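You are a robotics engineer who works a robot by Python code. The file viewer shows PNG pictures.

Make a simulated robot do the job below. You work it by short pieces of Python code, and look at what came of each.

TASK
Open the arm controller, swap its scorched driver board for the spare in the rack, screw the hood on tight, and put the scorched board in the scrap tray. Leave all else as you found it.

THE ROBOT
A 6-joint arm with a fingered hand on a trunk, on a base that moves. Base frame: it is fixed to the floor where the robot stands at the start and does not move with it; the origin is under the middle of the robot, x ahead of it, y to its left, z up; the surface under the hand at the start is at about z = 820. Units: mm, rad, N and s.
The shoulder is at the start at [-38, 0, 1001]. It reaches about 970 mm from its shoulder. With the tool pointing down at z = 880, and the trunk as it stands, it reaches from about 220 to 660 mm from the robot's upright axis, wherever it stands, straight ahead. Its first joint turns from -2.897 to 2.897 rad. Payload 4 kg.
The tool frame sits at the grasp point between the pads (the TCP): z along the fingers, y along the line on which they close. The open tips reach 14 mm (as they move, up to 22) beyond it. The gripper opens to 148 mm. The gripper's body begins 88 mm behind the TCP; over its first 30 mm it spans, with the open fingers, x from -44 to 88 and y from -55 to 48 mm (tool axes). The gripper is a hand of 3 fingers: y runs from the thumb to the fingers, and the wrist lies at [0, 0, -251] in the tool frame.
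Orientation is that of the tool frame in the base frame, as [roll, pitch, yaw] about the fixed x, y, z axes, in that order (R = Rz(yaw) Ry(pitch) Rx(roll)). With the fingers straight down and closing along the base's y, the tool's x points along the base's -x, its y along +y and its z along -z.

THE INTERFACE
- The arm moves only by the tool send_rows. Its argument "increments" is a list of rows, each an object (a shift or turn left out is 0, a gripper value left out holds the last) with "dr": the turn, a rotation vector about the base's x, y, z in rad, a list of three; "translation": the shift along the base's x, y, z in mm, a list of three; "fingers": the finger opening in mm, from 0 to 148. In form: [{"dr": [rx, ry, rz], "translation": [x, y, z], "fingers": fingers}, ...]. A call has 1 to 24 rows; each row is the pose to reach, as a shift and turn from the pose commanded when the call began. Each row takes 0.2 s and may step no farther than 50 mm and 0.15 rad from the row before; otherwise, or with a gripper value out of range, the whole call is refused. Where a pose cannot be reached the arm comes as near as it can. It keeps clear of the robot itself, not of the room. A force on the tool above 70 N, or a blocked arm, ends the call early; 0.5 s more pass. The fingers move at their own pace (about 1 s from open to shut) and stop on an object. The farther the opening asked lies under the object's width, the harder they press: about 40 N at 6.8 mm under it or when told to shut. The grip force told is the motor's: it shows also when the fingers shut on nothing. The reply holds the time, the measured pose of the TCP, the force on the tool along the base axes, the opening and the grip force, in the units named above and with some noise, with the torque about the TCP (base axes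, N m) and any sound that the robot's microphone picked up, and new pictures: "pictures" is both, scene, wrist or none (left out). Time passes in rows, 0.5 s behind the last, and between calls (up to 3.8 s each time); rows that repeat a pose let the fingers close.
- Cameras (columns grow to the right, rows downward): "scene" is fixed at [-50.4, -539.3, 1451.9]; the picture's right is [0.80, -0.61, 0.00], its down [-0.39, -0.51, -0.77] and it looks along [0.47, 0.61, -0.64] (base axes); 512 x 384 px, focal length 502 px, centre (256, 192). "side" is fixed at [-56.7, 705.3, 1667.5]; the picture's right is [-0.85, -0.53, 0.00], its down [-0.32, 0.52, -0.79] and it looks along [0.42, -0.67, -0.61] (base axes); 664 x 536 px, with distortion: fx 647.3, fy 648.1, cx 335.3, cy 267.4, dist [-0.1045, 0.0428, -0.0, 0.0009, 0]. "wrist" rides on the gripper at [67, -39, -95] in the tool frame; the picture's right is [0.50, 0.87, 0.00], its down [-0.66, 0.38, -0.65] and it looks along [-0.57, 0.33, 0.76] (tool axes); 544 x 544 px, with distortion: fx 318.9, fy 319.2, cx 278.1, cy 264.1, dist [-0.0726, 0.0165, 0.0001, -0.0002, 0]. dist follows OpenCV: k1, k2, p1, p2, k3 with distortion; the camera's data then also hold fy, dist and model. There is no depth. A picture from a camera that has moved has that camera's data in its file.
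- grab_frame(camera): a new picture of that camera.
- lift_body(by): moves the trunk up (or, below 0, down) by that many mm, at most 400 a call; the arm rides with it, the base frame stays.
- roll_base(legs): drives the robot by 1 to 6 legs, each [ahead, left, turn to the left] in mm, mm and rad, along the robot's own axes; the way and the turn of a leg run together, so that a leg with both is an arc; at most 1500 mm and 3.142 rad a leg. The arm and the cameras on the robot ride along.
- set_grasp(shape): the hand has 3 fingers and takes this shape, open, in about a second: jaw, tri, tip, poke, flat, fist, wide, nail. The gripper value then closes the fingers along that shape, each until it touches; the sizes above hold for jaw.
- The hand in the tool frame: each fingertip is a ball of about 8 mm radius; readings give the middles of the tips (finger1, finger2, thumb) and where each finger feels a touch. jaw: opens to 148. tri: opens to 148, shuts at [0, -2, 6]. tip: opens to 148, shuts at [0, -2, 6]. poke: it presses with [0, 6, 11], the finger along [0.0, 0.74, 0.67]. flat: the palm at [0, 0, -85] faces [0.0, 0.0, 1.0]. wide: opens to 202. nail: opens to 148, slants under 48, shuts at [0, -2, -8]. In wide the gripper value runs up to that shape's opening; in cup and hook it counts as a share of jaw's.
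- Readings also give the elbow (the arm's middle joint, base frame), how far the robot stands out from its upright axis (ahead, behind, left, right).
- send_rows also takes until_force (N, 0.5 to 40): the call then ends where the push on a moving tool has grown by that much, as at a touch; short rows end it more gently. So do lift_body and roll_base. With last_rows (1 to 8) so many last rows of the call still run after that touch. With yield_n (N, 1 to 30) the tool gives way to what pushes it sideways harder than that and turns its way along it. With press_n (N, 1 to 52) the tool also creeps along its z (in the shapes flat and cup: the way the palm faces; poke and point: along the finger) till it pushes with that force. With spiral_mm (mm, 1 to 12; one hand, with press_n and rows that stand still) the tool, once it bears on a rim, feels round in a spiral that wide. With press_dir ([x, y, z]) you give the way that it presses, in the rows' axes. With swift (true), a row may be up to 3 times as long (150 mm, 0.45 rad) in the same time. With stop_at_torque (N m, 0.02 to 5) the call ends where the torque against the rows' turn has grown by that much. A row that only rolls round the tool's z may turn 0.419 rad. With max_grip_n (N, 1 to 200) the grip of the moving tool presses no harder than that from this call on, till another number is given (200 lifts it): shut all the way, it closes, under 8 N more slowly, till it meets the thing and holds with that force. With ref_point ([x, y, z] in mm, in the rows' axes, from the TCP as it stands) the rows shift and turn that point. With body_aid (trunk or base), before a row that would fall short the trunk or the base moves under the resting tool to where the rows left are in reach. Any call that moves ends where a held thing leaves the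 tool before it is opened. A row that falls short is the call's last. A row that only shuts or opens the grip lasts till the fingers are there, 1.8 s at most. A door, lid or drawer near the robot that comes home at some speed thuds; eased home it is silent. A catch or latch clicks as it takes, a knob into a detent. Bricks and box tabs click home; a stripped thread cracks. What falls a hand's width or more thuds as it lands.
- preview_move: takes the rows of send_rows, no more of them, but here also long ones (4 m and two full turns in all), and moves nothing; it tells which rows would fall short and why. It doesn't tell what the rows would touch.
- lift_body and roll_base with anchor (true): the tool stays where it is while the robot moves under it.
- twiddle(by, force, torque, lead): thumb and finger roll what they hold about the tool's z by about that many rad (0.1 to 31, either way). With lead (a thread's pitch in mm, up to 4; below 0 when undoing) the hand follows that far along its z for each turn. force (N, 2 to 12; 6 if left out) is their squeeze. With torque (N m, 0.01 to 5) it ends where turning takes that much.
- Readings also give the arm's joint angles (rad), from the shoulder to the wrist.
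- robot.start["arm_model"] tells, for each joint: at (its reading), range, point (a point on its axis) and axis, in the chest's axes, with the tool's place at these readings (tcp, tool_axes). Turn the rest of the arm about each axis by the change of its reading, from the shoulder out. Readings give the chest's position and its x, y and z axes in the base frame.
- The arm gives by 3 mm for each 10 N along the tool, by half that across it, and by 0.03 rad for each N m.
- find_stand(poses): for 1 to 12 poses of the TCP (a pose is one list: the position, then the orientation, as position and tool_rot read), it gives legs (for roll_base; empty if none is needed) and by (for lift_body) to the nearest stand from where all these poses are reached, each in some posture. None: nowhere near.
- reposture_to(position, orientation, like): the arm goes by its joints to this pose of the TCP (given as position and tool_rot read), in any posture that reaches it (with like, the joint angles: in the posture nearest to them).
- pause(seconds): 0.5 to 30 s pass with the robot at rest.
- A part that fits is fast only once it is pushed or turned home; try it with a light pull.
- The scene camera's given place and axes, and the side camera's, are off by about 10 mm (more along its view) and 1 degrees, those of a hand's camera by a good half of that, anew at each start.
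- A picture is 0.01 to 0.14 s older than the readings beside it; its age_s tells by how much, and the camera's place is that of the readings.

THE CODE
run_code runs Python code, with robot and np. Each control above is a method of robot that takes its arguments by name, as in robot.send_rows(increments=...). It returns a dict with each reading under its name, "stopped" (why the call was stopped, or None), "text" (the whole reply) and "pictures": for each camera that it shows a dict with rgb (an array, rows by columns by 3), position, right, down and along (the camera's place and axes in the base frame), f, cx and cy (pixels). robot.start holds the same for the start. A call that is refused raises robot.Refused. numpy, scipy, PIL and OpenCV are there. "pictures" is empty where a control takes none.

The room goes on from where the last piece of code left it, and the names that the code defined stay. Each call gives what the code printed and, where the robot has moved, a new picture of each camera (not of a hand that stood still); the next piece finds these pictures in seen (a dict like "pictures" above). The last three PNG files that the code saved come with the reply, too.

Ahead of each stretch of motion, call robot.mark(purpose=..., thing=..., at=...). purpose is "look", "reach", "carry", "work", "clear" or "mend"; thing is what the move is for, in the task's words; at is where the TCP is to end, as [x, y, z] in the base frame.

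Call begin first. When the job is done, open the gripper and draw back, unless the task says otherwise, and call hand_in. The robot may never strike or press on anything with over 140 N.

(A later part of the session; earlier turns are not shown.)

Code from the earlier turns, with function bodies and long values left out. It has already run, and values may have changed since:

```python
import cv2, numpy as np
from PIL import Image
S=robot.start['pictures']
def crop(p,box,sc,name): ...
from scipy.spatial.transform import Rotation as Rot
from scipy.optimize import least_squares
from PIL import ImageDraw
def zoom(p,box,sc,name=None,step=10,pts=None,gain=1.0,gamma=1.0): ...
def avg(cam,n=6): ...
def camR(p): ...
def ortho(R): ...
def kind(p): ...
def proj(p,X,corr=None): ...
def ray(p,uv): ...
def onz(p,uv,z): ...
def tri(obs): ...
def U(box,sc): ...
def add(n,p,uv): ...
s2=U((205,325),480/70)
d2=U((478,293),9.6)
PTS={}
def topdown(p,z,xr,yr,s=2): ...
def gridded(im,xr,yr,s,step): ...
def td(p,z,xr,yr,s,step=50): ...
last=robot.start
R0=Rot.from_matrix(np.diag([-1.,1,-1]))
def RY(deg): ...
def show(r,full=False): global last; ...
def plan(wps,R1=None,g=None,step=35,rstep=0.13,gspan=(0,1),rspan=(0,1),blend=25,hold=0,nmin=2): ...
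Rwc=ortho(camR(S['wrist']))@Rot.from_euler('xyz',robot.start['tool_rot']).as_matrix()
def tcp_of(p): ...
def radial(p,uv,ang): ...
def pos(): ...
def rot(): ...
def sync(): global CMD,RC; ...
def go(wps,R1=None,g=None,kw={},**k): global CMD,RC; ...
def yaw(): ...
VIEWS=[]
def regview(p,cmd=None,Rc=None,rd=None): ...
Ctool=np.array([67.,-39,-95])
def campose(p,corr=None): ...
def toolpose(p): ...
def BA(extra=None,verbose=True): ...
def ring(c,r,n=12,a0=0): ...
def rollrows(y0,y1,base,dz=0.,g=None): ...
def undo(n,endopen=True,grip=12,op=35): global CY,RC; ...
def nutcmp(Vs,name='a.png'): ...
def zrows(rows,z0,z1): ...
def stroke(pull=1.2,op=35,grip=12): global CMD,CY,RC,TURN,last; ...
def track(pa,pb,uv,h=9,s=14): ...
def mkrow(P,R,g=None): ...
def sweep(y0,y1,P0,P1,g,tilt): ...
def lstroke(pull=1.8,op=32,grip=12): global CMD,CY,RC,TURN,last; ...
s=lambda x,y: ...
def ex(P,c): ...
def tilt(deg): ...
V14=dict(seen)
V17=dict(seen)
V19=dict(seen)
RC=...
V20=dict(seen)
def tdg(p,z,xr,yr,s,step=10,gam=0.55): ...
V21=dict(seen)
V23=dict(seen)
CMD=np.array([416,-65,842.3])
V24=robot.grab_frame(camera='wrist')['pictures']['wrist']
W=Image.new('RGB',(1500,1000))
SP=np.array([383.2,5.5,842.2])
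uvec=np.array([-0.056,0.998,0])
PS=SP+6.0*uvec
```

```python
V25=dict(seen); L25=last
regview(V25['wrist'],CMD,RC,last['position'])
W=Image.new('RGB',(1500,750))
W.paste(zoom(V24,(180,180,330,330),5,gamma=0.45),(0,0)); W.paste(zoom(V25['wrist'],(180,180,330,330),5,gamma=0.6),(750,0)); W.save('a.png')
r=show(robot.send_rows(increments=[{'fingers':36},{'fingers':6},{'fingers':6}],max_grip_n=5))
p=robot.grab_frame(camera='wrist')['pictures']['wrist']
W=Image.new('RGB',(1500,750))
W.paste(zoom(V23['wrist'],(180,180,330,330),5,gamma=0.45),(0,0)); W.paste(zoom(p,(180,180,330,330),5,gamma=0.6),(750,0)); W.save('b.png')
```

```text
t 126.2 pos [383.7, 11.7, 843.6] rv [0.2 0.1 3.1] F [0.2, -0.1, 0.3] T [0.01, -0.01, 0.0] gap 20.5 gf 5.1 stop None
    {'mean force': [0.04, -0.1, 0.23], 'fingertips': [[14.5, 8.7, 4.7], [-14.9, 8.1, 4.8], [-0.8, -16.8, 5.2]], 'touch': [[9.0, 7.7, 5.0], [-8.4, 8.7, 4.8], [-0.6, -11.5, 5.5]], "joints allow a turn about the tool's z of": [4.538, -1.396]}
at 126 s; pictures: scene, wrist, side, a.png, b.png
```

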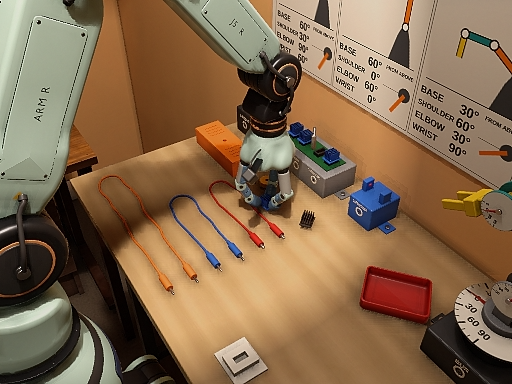

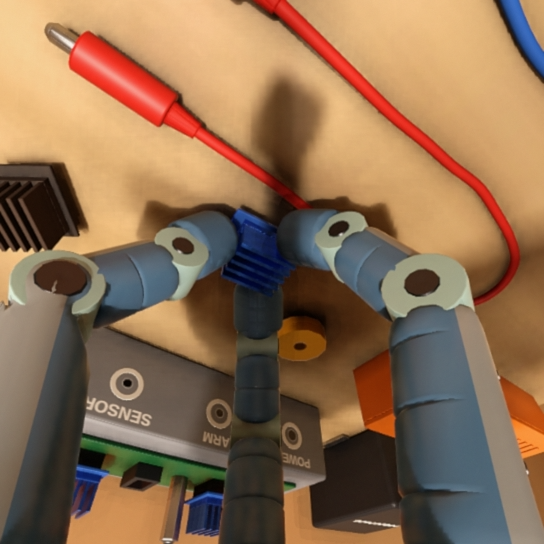

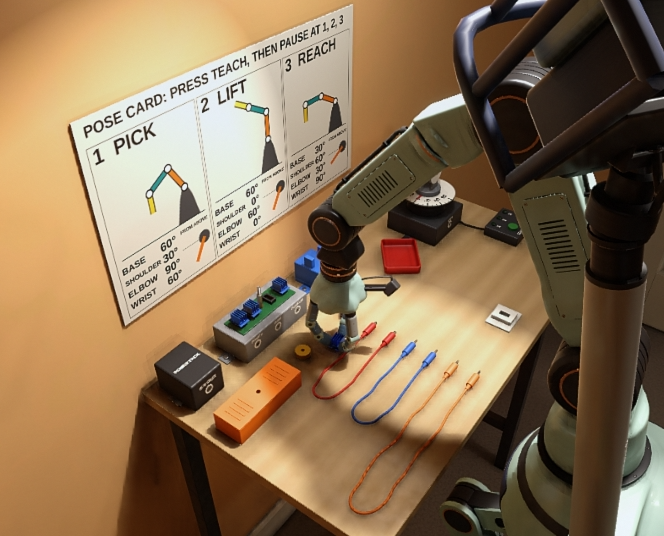

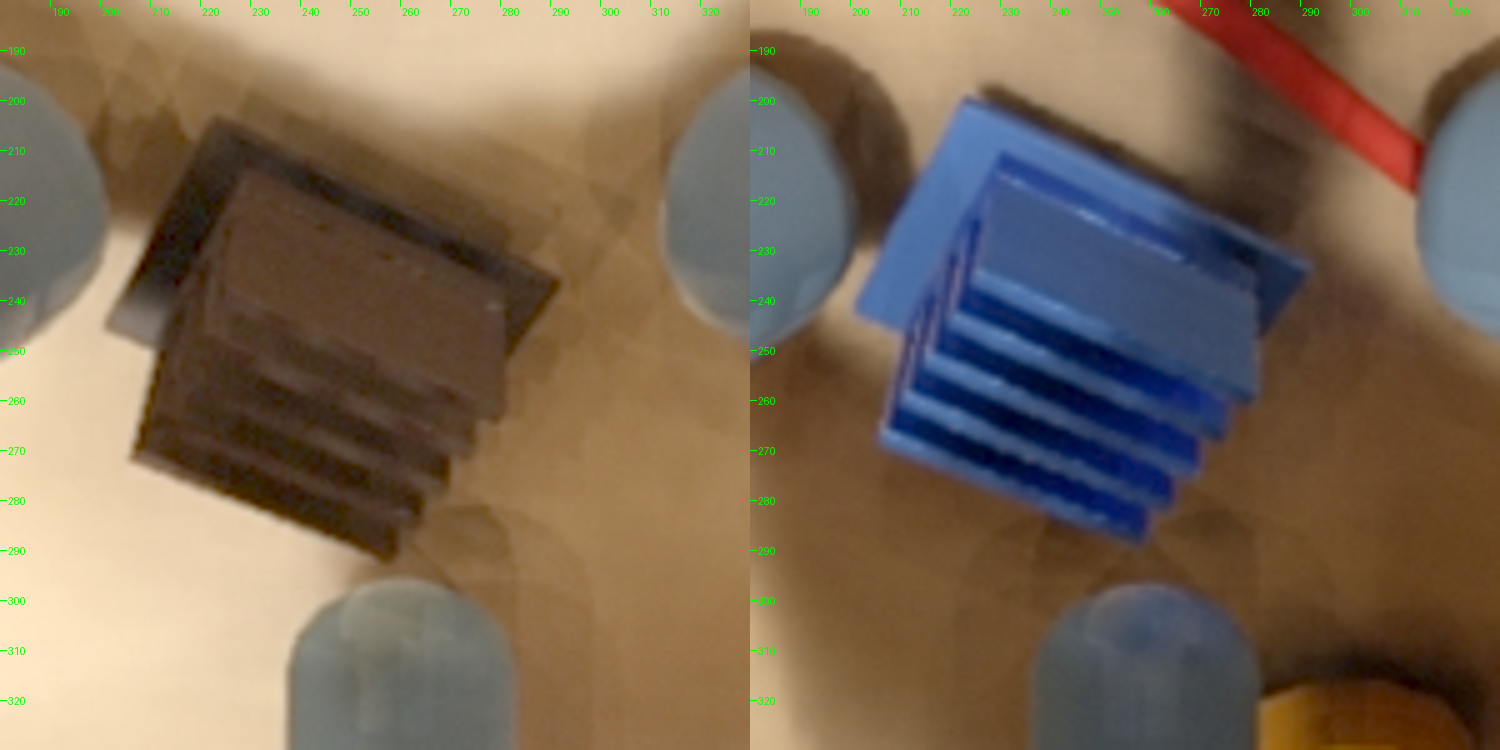

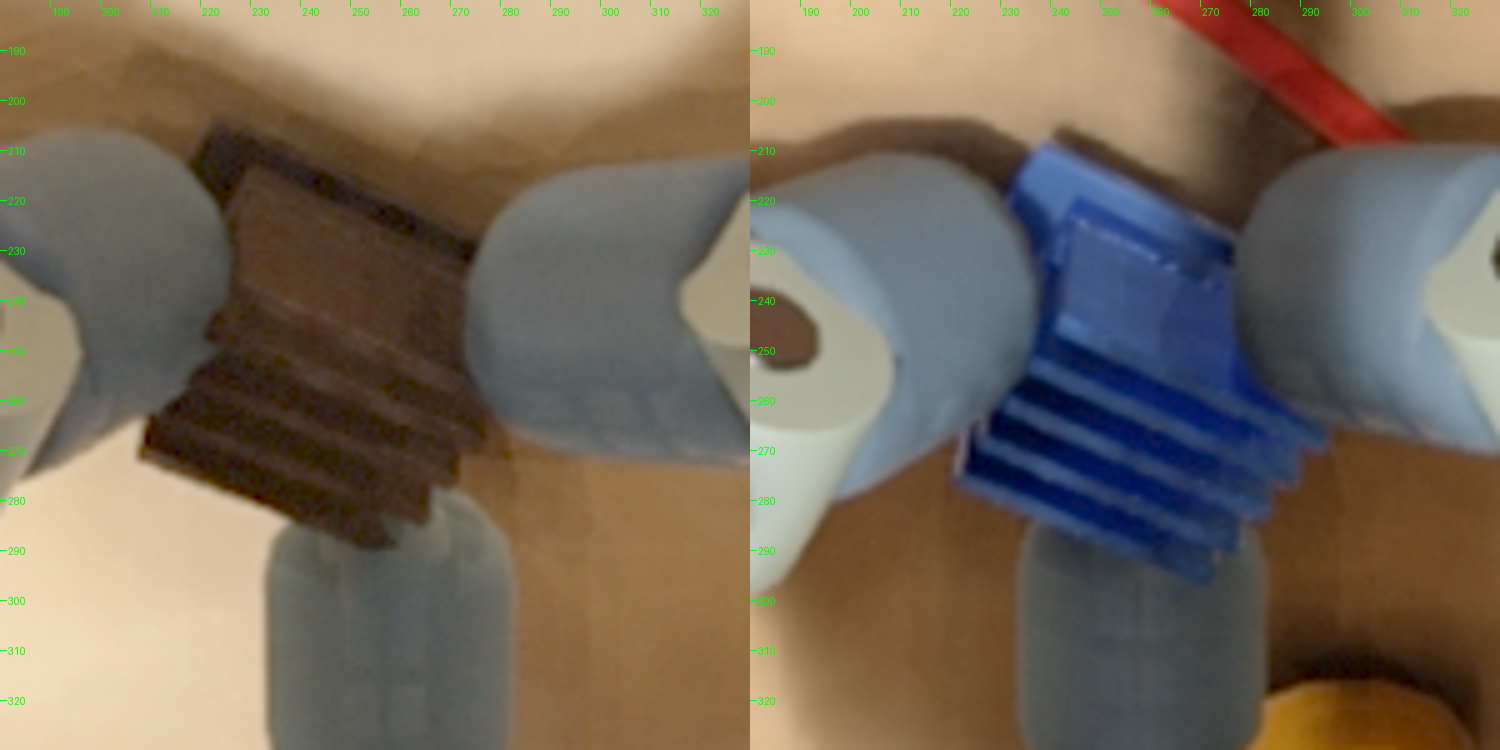

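```python
V26=dict(seen); L26=last
# tool-frame camera model (for things held in the hand)
TC=dict(V26['wrist']); TC.pop('dv',None); TC['position']=Ctool.copy(); TC['right'],TC['down'],TC['along']=Rwc
HX,HY,PX,PY,HZ,BZ=8.8,10.75,10.9,14.9,15.4,22.6
def bpts(q,M):  # q: top centre + rotvec in tool frame; M: model points (x,y,depth)
    return q[:3]+Rot.from_rotvec(q[3:]).apply(np.array(M,float))
def fitboard(obs,q0=None,w=0.05):
    q0=np.array([0,-2,1.5,0,0,0.]) if q0 is None else q0
    M=[o[0] for o in obs]; uv=np.array([o[1] for o in obs])
    r=least_squares(lambda q:np.r_[((proj(TC,bpts(q,M))-uv)/0.5).ravel(),q[3:]/w],q0)
    print('top',r.x[:3].round(2),'rot',np.degrees(r.x[3:]).round(1),'plug',bpts(r.x,[[0,0,BZ]])[0].round(2),'res',(np.abs(r.fun[:-3])*0.5).max().round(1))
    return r.x
z=lambda x,y:(180+(x%750)/5,180+y/5)
q25=fitboard([((PX,-PY,HZ),z(966,95)),((PX,PY,HZ),z(1312,265)),((-PX,-PY,HZ),z(853,312)),((-HX,-HY,0),z(878,441)),((-HX,HY,0),z(1144,546)),((HX,HY,0),z(1259,394)),((HX,-HY,0),z(978,270))])
q24=fitboard([((PX,-PY,HZ),z(215,115)),((PX,PY,HZ),z(562,283)),((-PX,-PY,HZ),z(103,326)),((-HX,-HY,0),z(129,458)),((-HX,HY,0),z(394,562)),((HX,HY,0),z(508,411))])
q26=fitboard([((PX,-PY,HZ),z(1043,139)),((-HX,-HY,0),z(954,487)),((-HX,HY,0),z(1211,586)),((HX,-HY,0),z(1057,318)),((HX,-HY,HZ),z(1075,198))])
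for d in (0.3,5.3):
    print('d',d,'finger1 axis to post',11.5+0.866*d,'(needs 13)  finger2 axis to neighbour corner',11.6-0.866*(10.75-d),'(needs 7)')
RK=np.array([154.4,-217,832.])
rows=plan([CMD+[0,0,45],np.r_[RK[:2],885]],RY(-93.5),None,blend=30,step=45,rstep=0.148)
print(len(rows),robot.preview_move(increments=rows+[mkrow(np.r_[RK[:2],848],RY(-93.5))])['text'])
```

```text
top [ 0.78 -6.25  0.63] rot [ 0.2  0.9 -0.6] plug [ 1.12 -6.32 23.23] res 0.8
top [-0.26 -5.68  0.17] rot [ 0.1  0.5 -0.4] plug [-0.05 -5.71 22.77] res 0.5
top [ 0.84 -0.24 -0.93] rot [-0.7  1.  -0.8] plug [ 1.25  0.02 21.66] res 1.3
d 0.3 finger1 axis to post 11.7598 (needs 13)  finger2 axis to neighbour corner 2.5503 (needs 7)
d 5.3 finger1 axis to post 16.0898 (needs 13)  finger2 axis to neighbour corner 6.880299999999999 (needs 7)
14 every row is in reach
fingertips at the last pose, as now bent (base frame): [[164.0, -202.0, 843.0], [162.0, -232.0, 843.0], [138.0, -216.0, 843.0]]
at 126 s; pictures: scene, wrist, side
```

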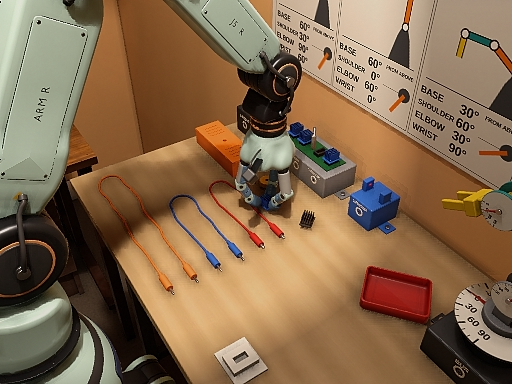

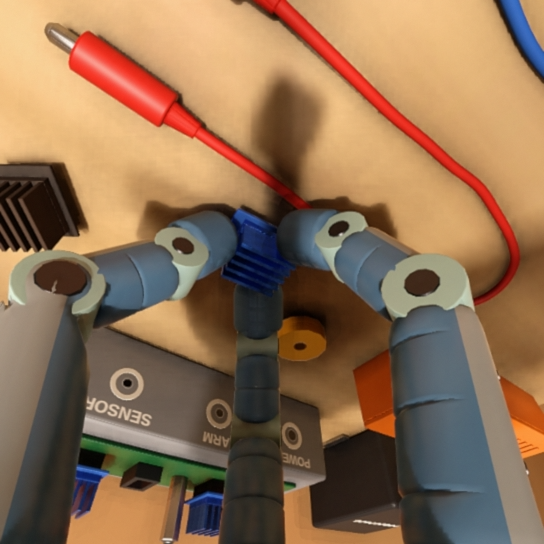

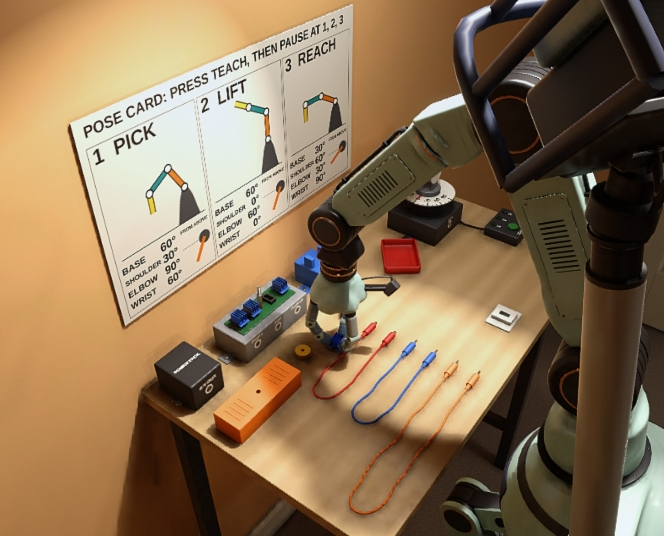

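```python
robot.mark(purpose='mend',thing="the spare driver board (grip it anew in the rack)",at=[154.4,-217,848])
r=show(robot.send_rows(increments=[{'fingers':4}],max_grip_n=12))
p=robot.grab_frame(camera='wrist')['pictures']['wrist']
W=Image.new('RGB',(1500,750))
W.paste(zoom(V26['wrist'],(180,180,330,330),5,gamma=0.6),(0,0)); W.paste(zoom(p,(180,180,330,330),5,gamma=0.6),(750,0)); W.save('b.png')
if r['fingertips'][2][1]>-19.5:
    go([CMD+[0,0,45],np.r_[RK[:2],892],np.r_[RK[:2],872]],RY(-93.5),None,blend=25,step=40,rstep=0.148,rspan=(0.04,0.92))
```

```text
t 126.8 pos [383.8, 11.7, 843.6] rv [0.2 0.1 3.1] F [0.2, 0.0, 0.0] T [0.03, 0.0, 0.0] gap 20.9 gf 11.8 stop None
    {'mean force': [0.14, -0.04, 0.01], 'fingertips': [[13.5, 8.1, 4.8], [-14.9, 8.1, 4.8], [0.1, -15.3, 5.1]], 'touch': [[9.5, 8.4, 6.6], [-9.1, 7.9, 4.9], [0.4, -10.3, 4.8]], "joints allow a turn about the tool's z of": [4.538, -1.396]}
rows 15
t 130.1 pos [156.1, -216.1, 871.0] rv [  0.3  -0.1 -93.4] F [0.3, 0.3, -0.2] T [0.02, 0.04, 0.01] gap 20.6 gf 12.2 stop None
    {'fingertips': [[13.5, 8.1, 4.8], [-14.3, 7.9, 5.2], [-0.5, -14.6, 4.0]], 'touch': [[9.6, 8.3, 4.9], [-9.5, 9.1, 5.0], [0.3, -9.0, 5.3]], "joints allow a turn about the tool's z of": [4.014, -1.92]}
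at 130 s; pictures: scene, wrist, side, b.png
```

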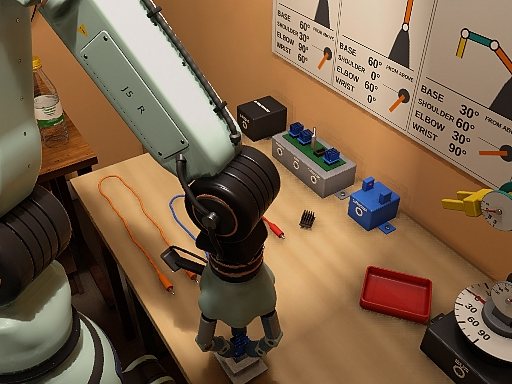

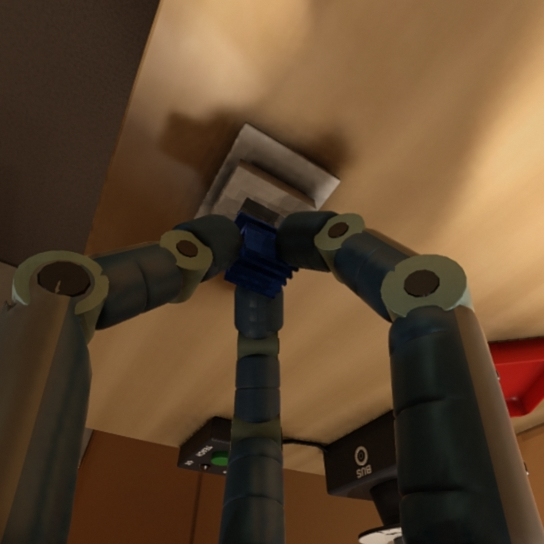

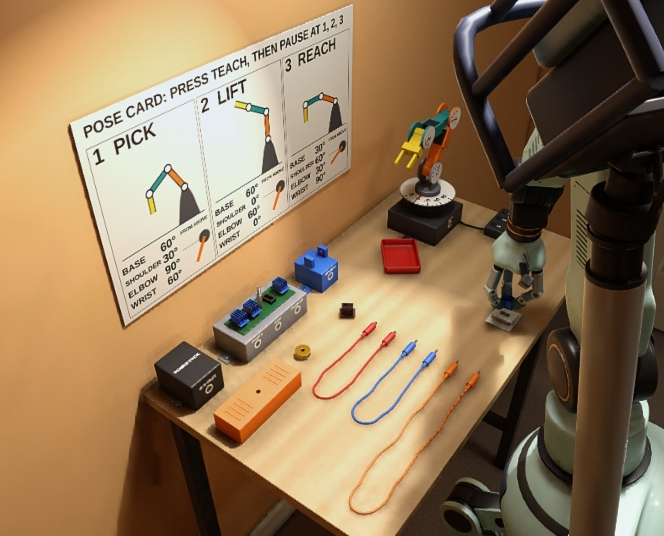

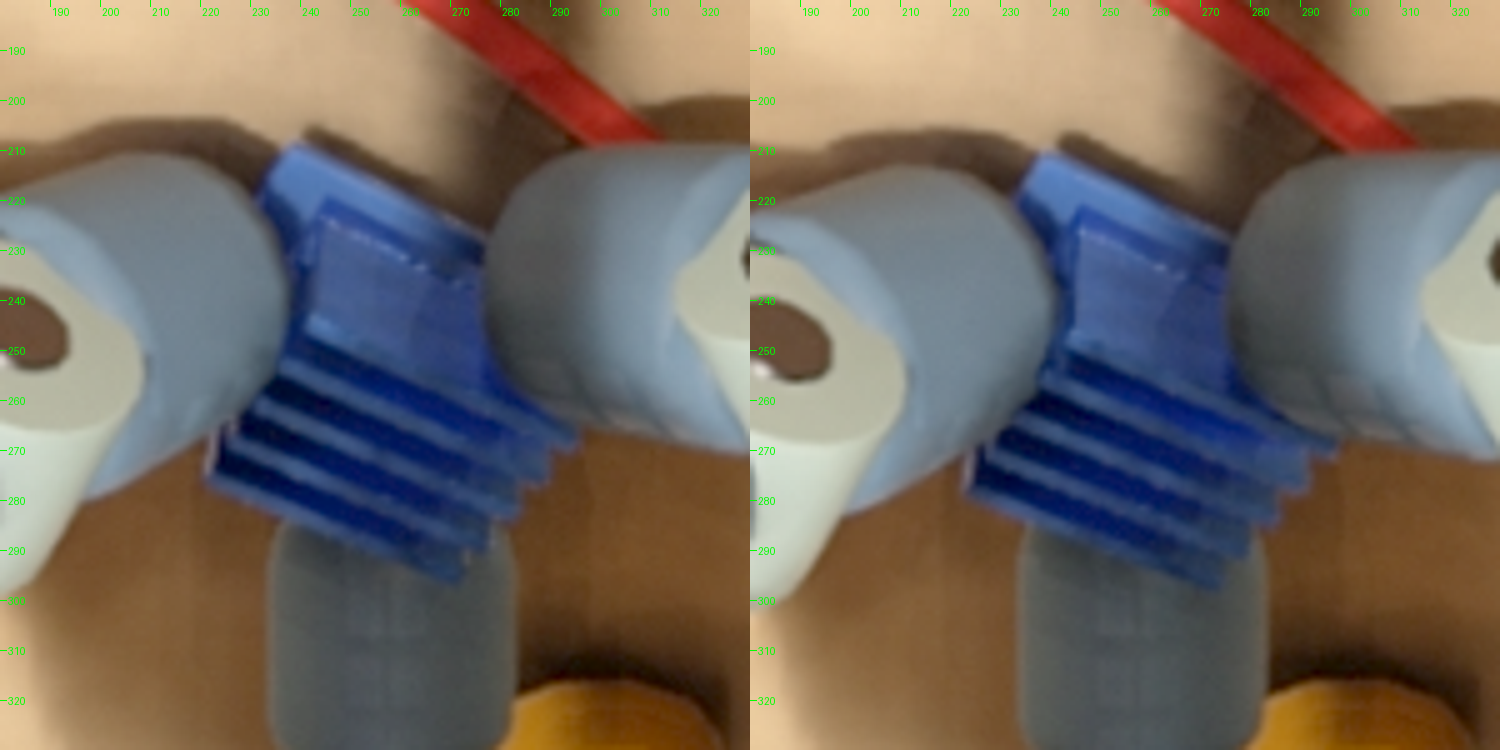

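```python
V27=dict(seen); L27=last
regview(V27['wrist'],CMD,RC,last['position'])
P27,R27=toolpose(V27['wrist']); print(P27,np.degrees((R27*R0.inv()).as_rotvec()))
zoom(V27['wrist'],(185,115,355,310),7,'a.png',gamma=0.42,pts=proj(V27['wrist'],np.array([PTS[n] for n in ('r1','r2','r3','rs')])))
tdg(V27['wrist'],832,(120,190),(-250,-180),14,5,0.5).save('b.png')
```

```text
[ 155.03431515 -216.38260855  871.05258616] [  0.16069742  -0.08192322 -93.38407116]
at 130 s; pictures: a.png, b.png
```

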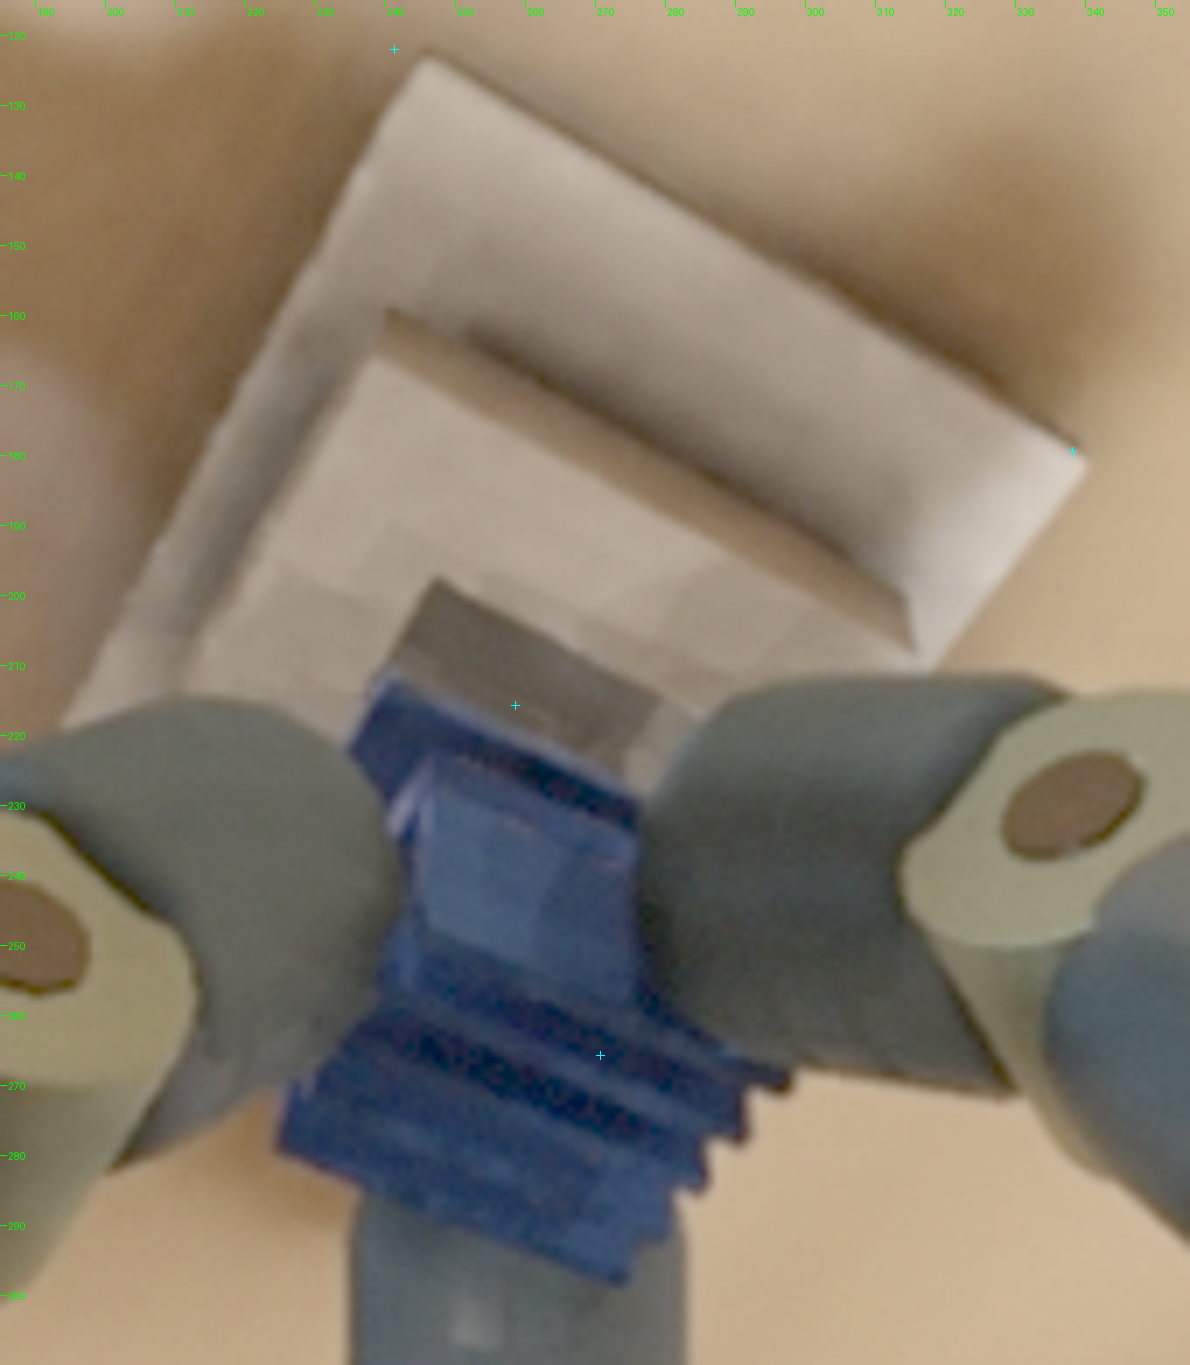

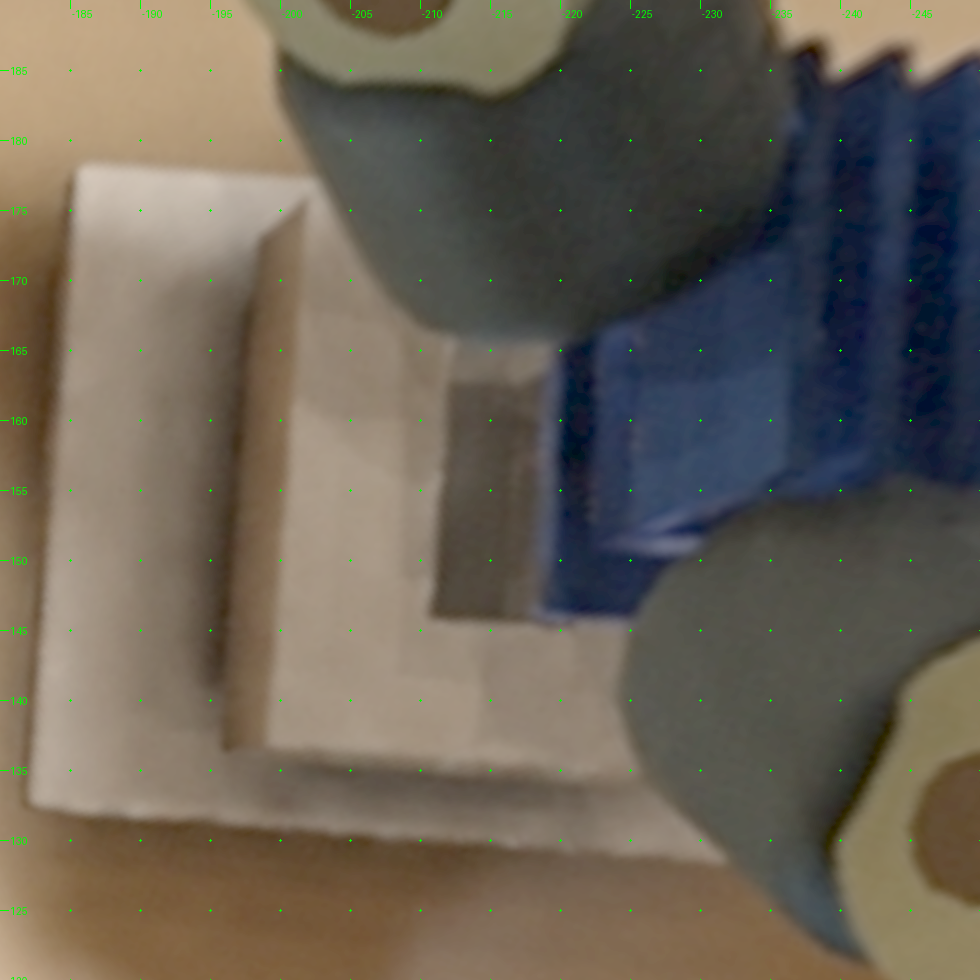

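```python
a=U((185,115),7)
add('r1',V27['wrist'],a(1090,462)); add('r2',V27['wrist'],a(427,57))
add('sNL',V27['wrist'],a(437,577)); add('sNL',S['scene'],s2(188,712-480)); add('sNL',S['side'],d2(772-480,714-480))
add('kbNL',V27['wrist'],a(373,356)); add('kbNL',S['scene'],s2(120,696-480)); add('kbNL',S['side'],d2(793-480,765-480))
add('kbFL',V27['wrist'],a(918,655)); add('kbFL',S['side'],d2(603-480,690-480))
for p in (V14['wrist'],V17['wrist'],V19['wrist'],V20['wrist'],V23['wrist'],V25['wrist']):
    VIEWS[:]=[v for v in VIEWS if v is not p]
BA(ex,verbose=['r1','r2','r3','sNL','kbNL','kbFL','nut','kFR'])
zt=PTS['sNL'][2]
W=Image.new('RGB',(1470,490))
for i,p in enumerate((S['scene'],S['side'],V27['wrist'])): W.paste(tdg(p,zt,(132,181),(-240,-191),10,5,0.8),(490*i,0))
W.save('a.png')
q27=fitboard([((PX,-PY,HZ),a(386,665)),((-HX,-HY,0),a(272,1148)),((-HX,HY,0),a(626,1288)),((HX,-HY,0),a(414,922)),((HX,-HY,HZ),a(436,757)),((HX-4.05,HY,0),a(797,1076)),((HX-8.1,HY,0),a(751,1134))])
```

```text
nut [526.7  45.9 917.2] [0.4, 0.1, 0.4, 0.8, 0.2]
r1 [ 182.2 -188.8  822.1] [0.3, 0.2, 0.1]
r2 [ 133.1 -185.3  821.7] [0.3, 0.4, 0.1]
r3 [ 177.9 -248.8  822. ] [0.1, 0.2]
kFR [392.7  -5.  842.2] [0.4, 0.2, 0.5]
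sNL [ 146.  -211.5  830.9] [0.1, 0.2, 0.2]
kbNL [ 136.8 -199.9  830.6] [0.2, 0.5, 0.3]
kbFL [ 177.3 -203.8  828. ] [0.0, 0.1]
{'scene': (array([-10.8,   9. ,  11.7]), array([ 0.31, -0.14, -0.39])), 'side': (array([-0.4, 13.9,  5.6]), array([0.46, 0.63, 0.23])), 'wrist': (array([ 5.3, -5.5,  7.1]), array([-0.48, -1.17,  0.25]))}
view [ 464.5  -11.4 1007.5] [ 0.2 -0.5 -0. ] [-0.02  0.06  0.02]
view [504.5  38.5 960.2] [-0.6  0.1 -0.6] [-0.05 -0.13 -0.05]
view [527.   48.  920.9] [0.3 0.2 0. ] [ 0.06 -0.02  0.02]
view [525.8  45.9 943.6] [-0.5 -0.  -0.1] [ 0.1   0.09 -0.12]
view [425.   62.1 834.2] [0.2 0.5 0.5] [-0.03 -0.09  0.01]
view [ 154.9 -216.4  871.1] [-0.1 -0.   0. ] [-0.02  0.08 -0.03]
top [ 1.32  1.5  -0.27] rot [ 2.2 -2.7 -3.1] plug [ 0.22  0.68 22.29] res 3.9
at 130 s; pictures: a.png
```

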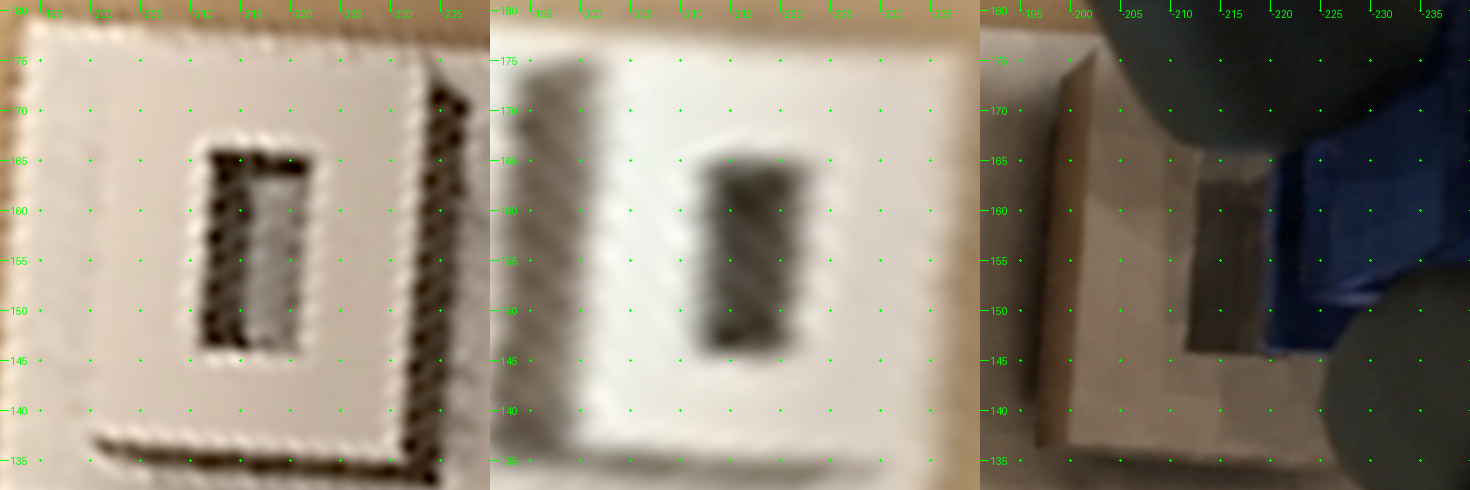

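```python
q27=fitboard([((PX,-PY,HZ),a(386,665)),((-HX,-HY,0),a(272,1148)),((-HX,HY,0),a(626,1288)),((HX,-HY,0),a(414,922)),((HX,-HY,HZ),a(436,757)),((8.1,HY,0),a(795,1082)),((4.05,HY,0),a(750,1138)),((0,HY,0),a(708,1188))])
P27,R27=toolpose(V27['wrist'])
plug=P27+R27.apply(bpts(q27,[[0,0,BZ]])[0]); print('plug now',plug.round(2),'board yaw',np.degrees((R27*Rot.from_rotvec(q27[3:])*R0.inv()).as_rotvec()).round(1))
def overlay(p,q,name,box=(195,190,315,310),sc=9,gam=0.45):
    im=zoom(p,box,sc,gamma=gam); d=ImageDraw.Draw(im)
    def poly(M,col):
        uv=(proj(TC,bpts(q,M))-box[:2])*sc; d.line([tuple(x) for x in np.r_[uv,uv[:1]]],fill=col)
    sq=lambda x,y,z:[(x,y,z),(-x,y,z),(-x,-y,z),(x,-y,z)]
    poly(sq(HX,HY,0),(255,255,0)); poly(sq(PX,PY,HZ),(0,255,0)); poly(sq(HX,HY,HZ),(255,0,255))
    if name: im.save(name)
    return im
overlay(V27['wrist'],q27,'a.png')
```

```text
top [-0.01  1.23 -0.3 ] rot [ 0.1  0.2 -1.2] plug [ 0.05  1.17 22.3 ] res 2.3
plug now [ 156.15 -216.42  848.8 ] board yaw [  0.2   0.2 -92.2]
at 130 s; pictures: a.png
```

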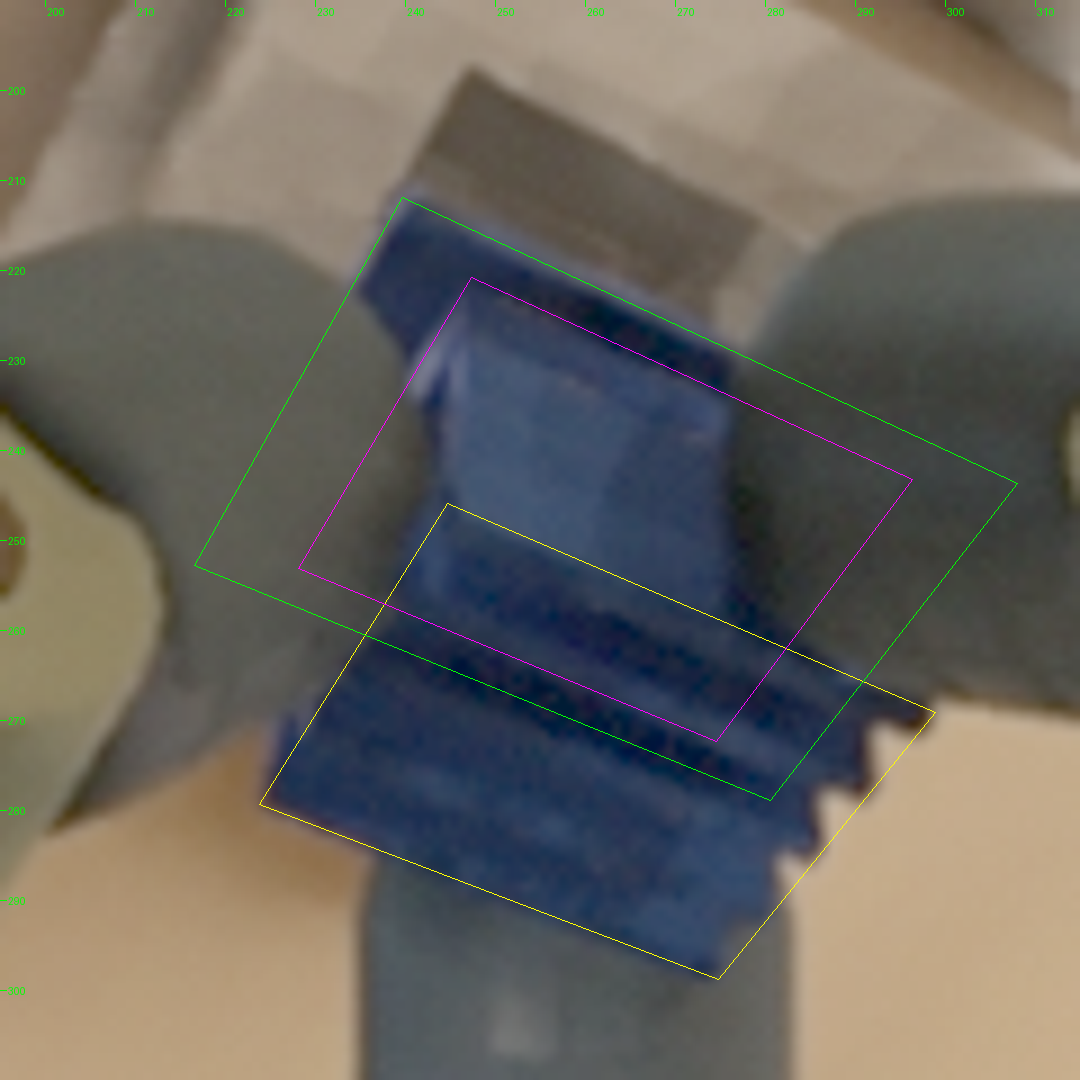

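```python
tgt=CMD+[-0.55,-0.4,0]; Rn=RY(-95.0)
rows=[mkrow(tgt+[0,0,-z],Rn) for z in (4,9,13,15.5,17,18.2,19.4,20.6,21.8,23,24.2,25.4,26.4)]
r=show(robot.send_rows(increments=rows,until_force=3))
RC=Rn; CMD=np.r_[tgt[:2],r['position'][2]+0.6] if r['stopped'] else tgt+[0,0,-26.4]
```

```text
t 133.2 pos [154.0, -217.5, 848.2] rv [  0.4  -0.2 -94.7] F [-0.6, 0.3, 0.2] T [0.01, -0.04, 0.03] gap 20.4 gf 12.1 stop stopped in row 13: the force on the tool changed by as much as was asked; the commanded pose now lies on the row's line, as far along as the tool got
    {'fingertips': [[13.9, 8.6, 5.1], [-13.8, 9.0, 4.5], [-0.5, -14.6, 4.0]], 'touch': [[9.6, 8.8, 6.1], [-8.9, 9.4, 5.4], [0.1, -9.4, 4.6]], "joints allow a turn about the tool's z of": [4.014, -1.92], 'stopped in row 13': "the force on the tool changed by as much as was asked; the commanded pose now lies on the row's line, as far along as the tool got"}
at 133 s; pictures: scene, wrist, side
```

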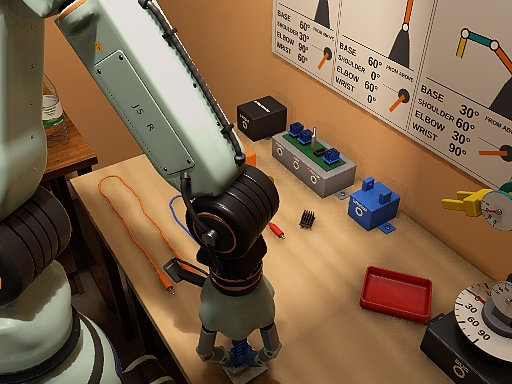

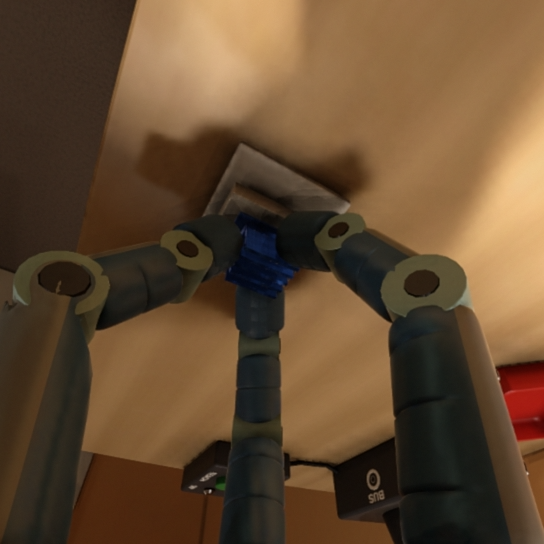

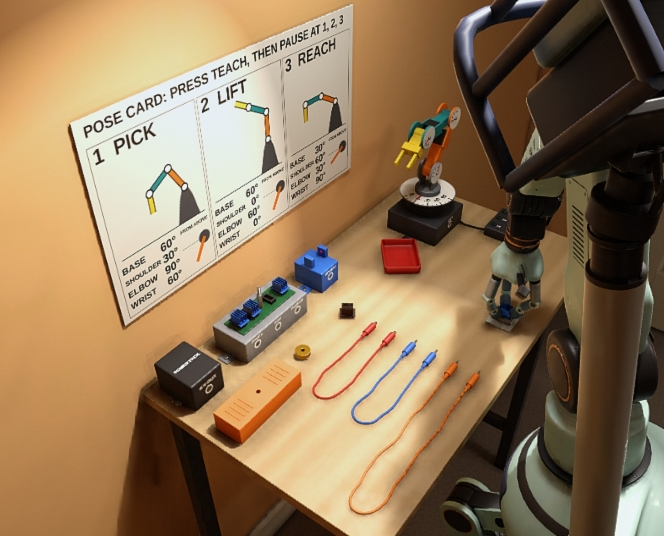

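```python
V28=dict(seen); C28=CMD.copy()
n2=np.array([0.996,-0.08,0])
tg=CMD+9.2*n2+[0,0,0.3]
rows=[{'fingers':34},mkrow(CMD+2*n2+[0,0,0.3],RC,44),mkrow(CMD+6*n2+[0,0,0.3],RC,47),mkrow(tg,RC,47)]
r=show(robot.send_rows(increments=rows)); CMD=tg
```

```text
t 134.9 pos [165.9, -216.3, 848.2] rv [  0.2  -0.2 -94.7] F [-0.3, 0.3, 0.6] T [0.01, 0.0, 0.02] gap 46.0 gf 0.0 stop None
    {'fingertips': [[26.7, 15.7, 6.3], [-26.7, 16.0, 6.5], [-0.2, -30.4, 5.3]], "joints allow a turn about the tool's z of": [4.014, -1.92]}
at 135 s; pictures: scene, wrist, side
```

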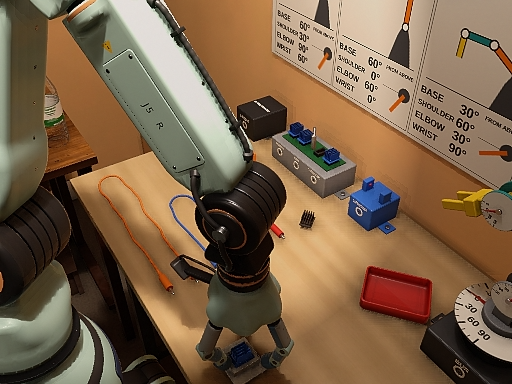

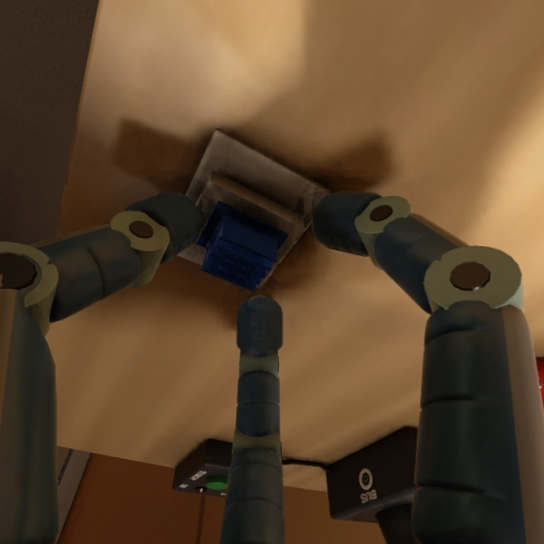

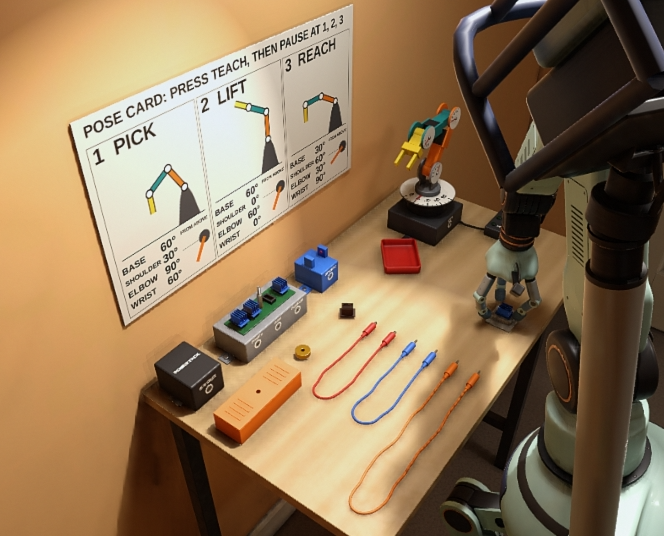

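```python
V29=dict(seen)
W=Image.new('RGB',(1500,750))
W.paste(zoom(V20['wrist'],(180,180,330,330),5,gamma=0.45),(0,0)); W.paste(zoom(V29['wrist'],(180,180,330,330),5,gamma=0.4),(750,0)); W.save('a.png')
```

```text
at 135 s; pictures: a.png
```

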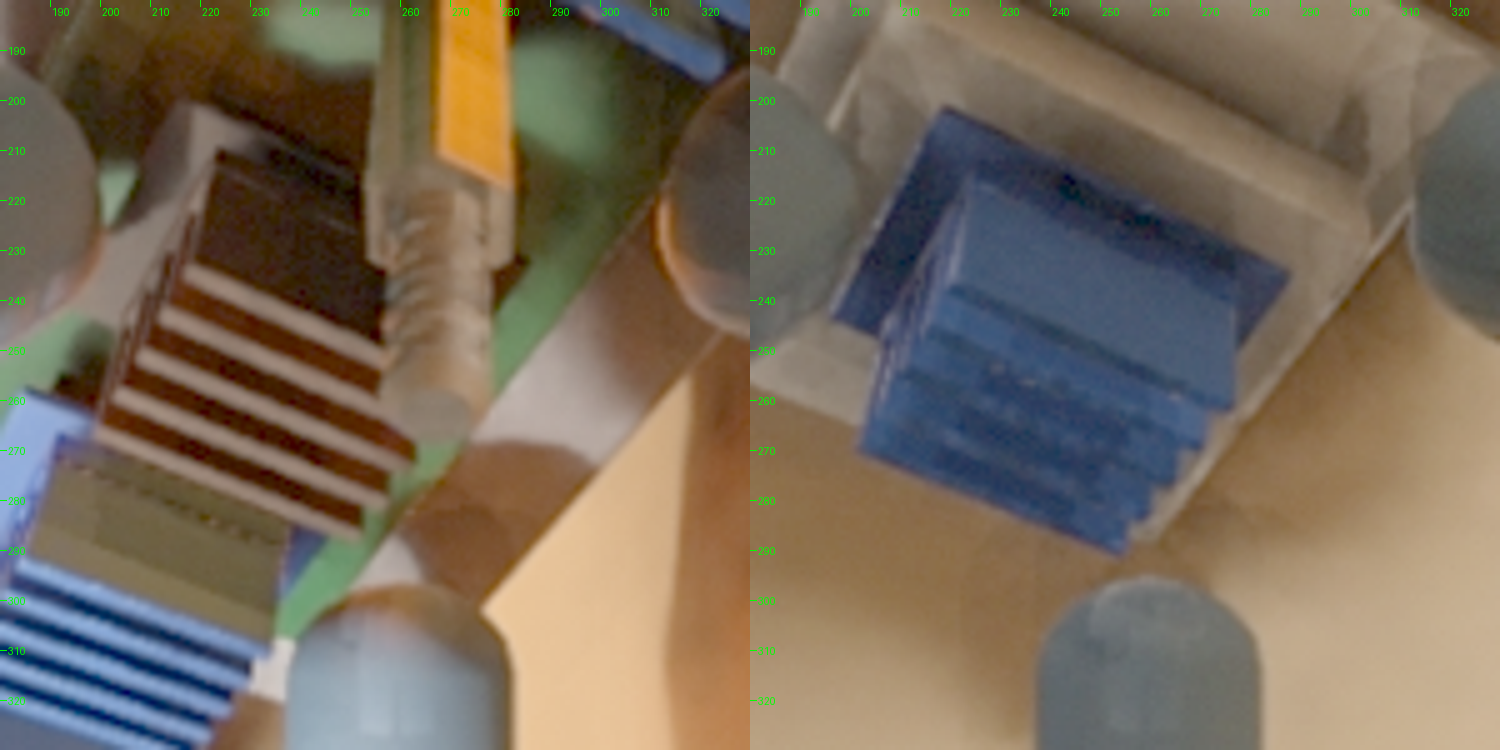

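```python
tg=CMD+1.2*n2+[0,0,0.3]
r=show(robot.send_rows(increments=[mkrow(tg,RC,40),mkrow(tg,RC,30),mkrow(tg,RC,6),mkrow(tg,RC,6)],max_grip_n=16)); CMD=tg
p=robot.grab_frame(camera='wrist')['pictures']['wrist']
W=Image.new('RGB',(1500,750))
W.paste(zoom(V21['wrist'],(180,180,330,330),5,gamma=0.45),(0,0)); W.paste(zoom(p,(180,180,330,330),5,gamma=0.4),(750,0)); W.save('a.png')
```

```text
t 136.4 pos [164.7, -217.5, 849.9] rv [  0.1   0.1 -94.7] F [-3.2, 0.5, 0.6] T [-0.01, 0.05, -0.03] gap 31.9 gf 16.3 stop None
    {'mean force': [-3.17, 0.01, -0.17], 'fingertips': [[13.7, 8.5, 2.6], [-13.6, 7.7, 3.1], [0.2, -21.6, 4.3]], 'touch': [[9.1, 5.6, 1.6], [-9.3, 4.6, 2.1], [0.0, -17.5, 5.0]], "joints allow a turn about the tool's z of": [4.014, -1.92]}
at 136 s; pictures: scene, wrist, side, a.png
```

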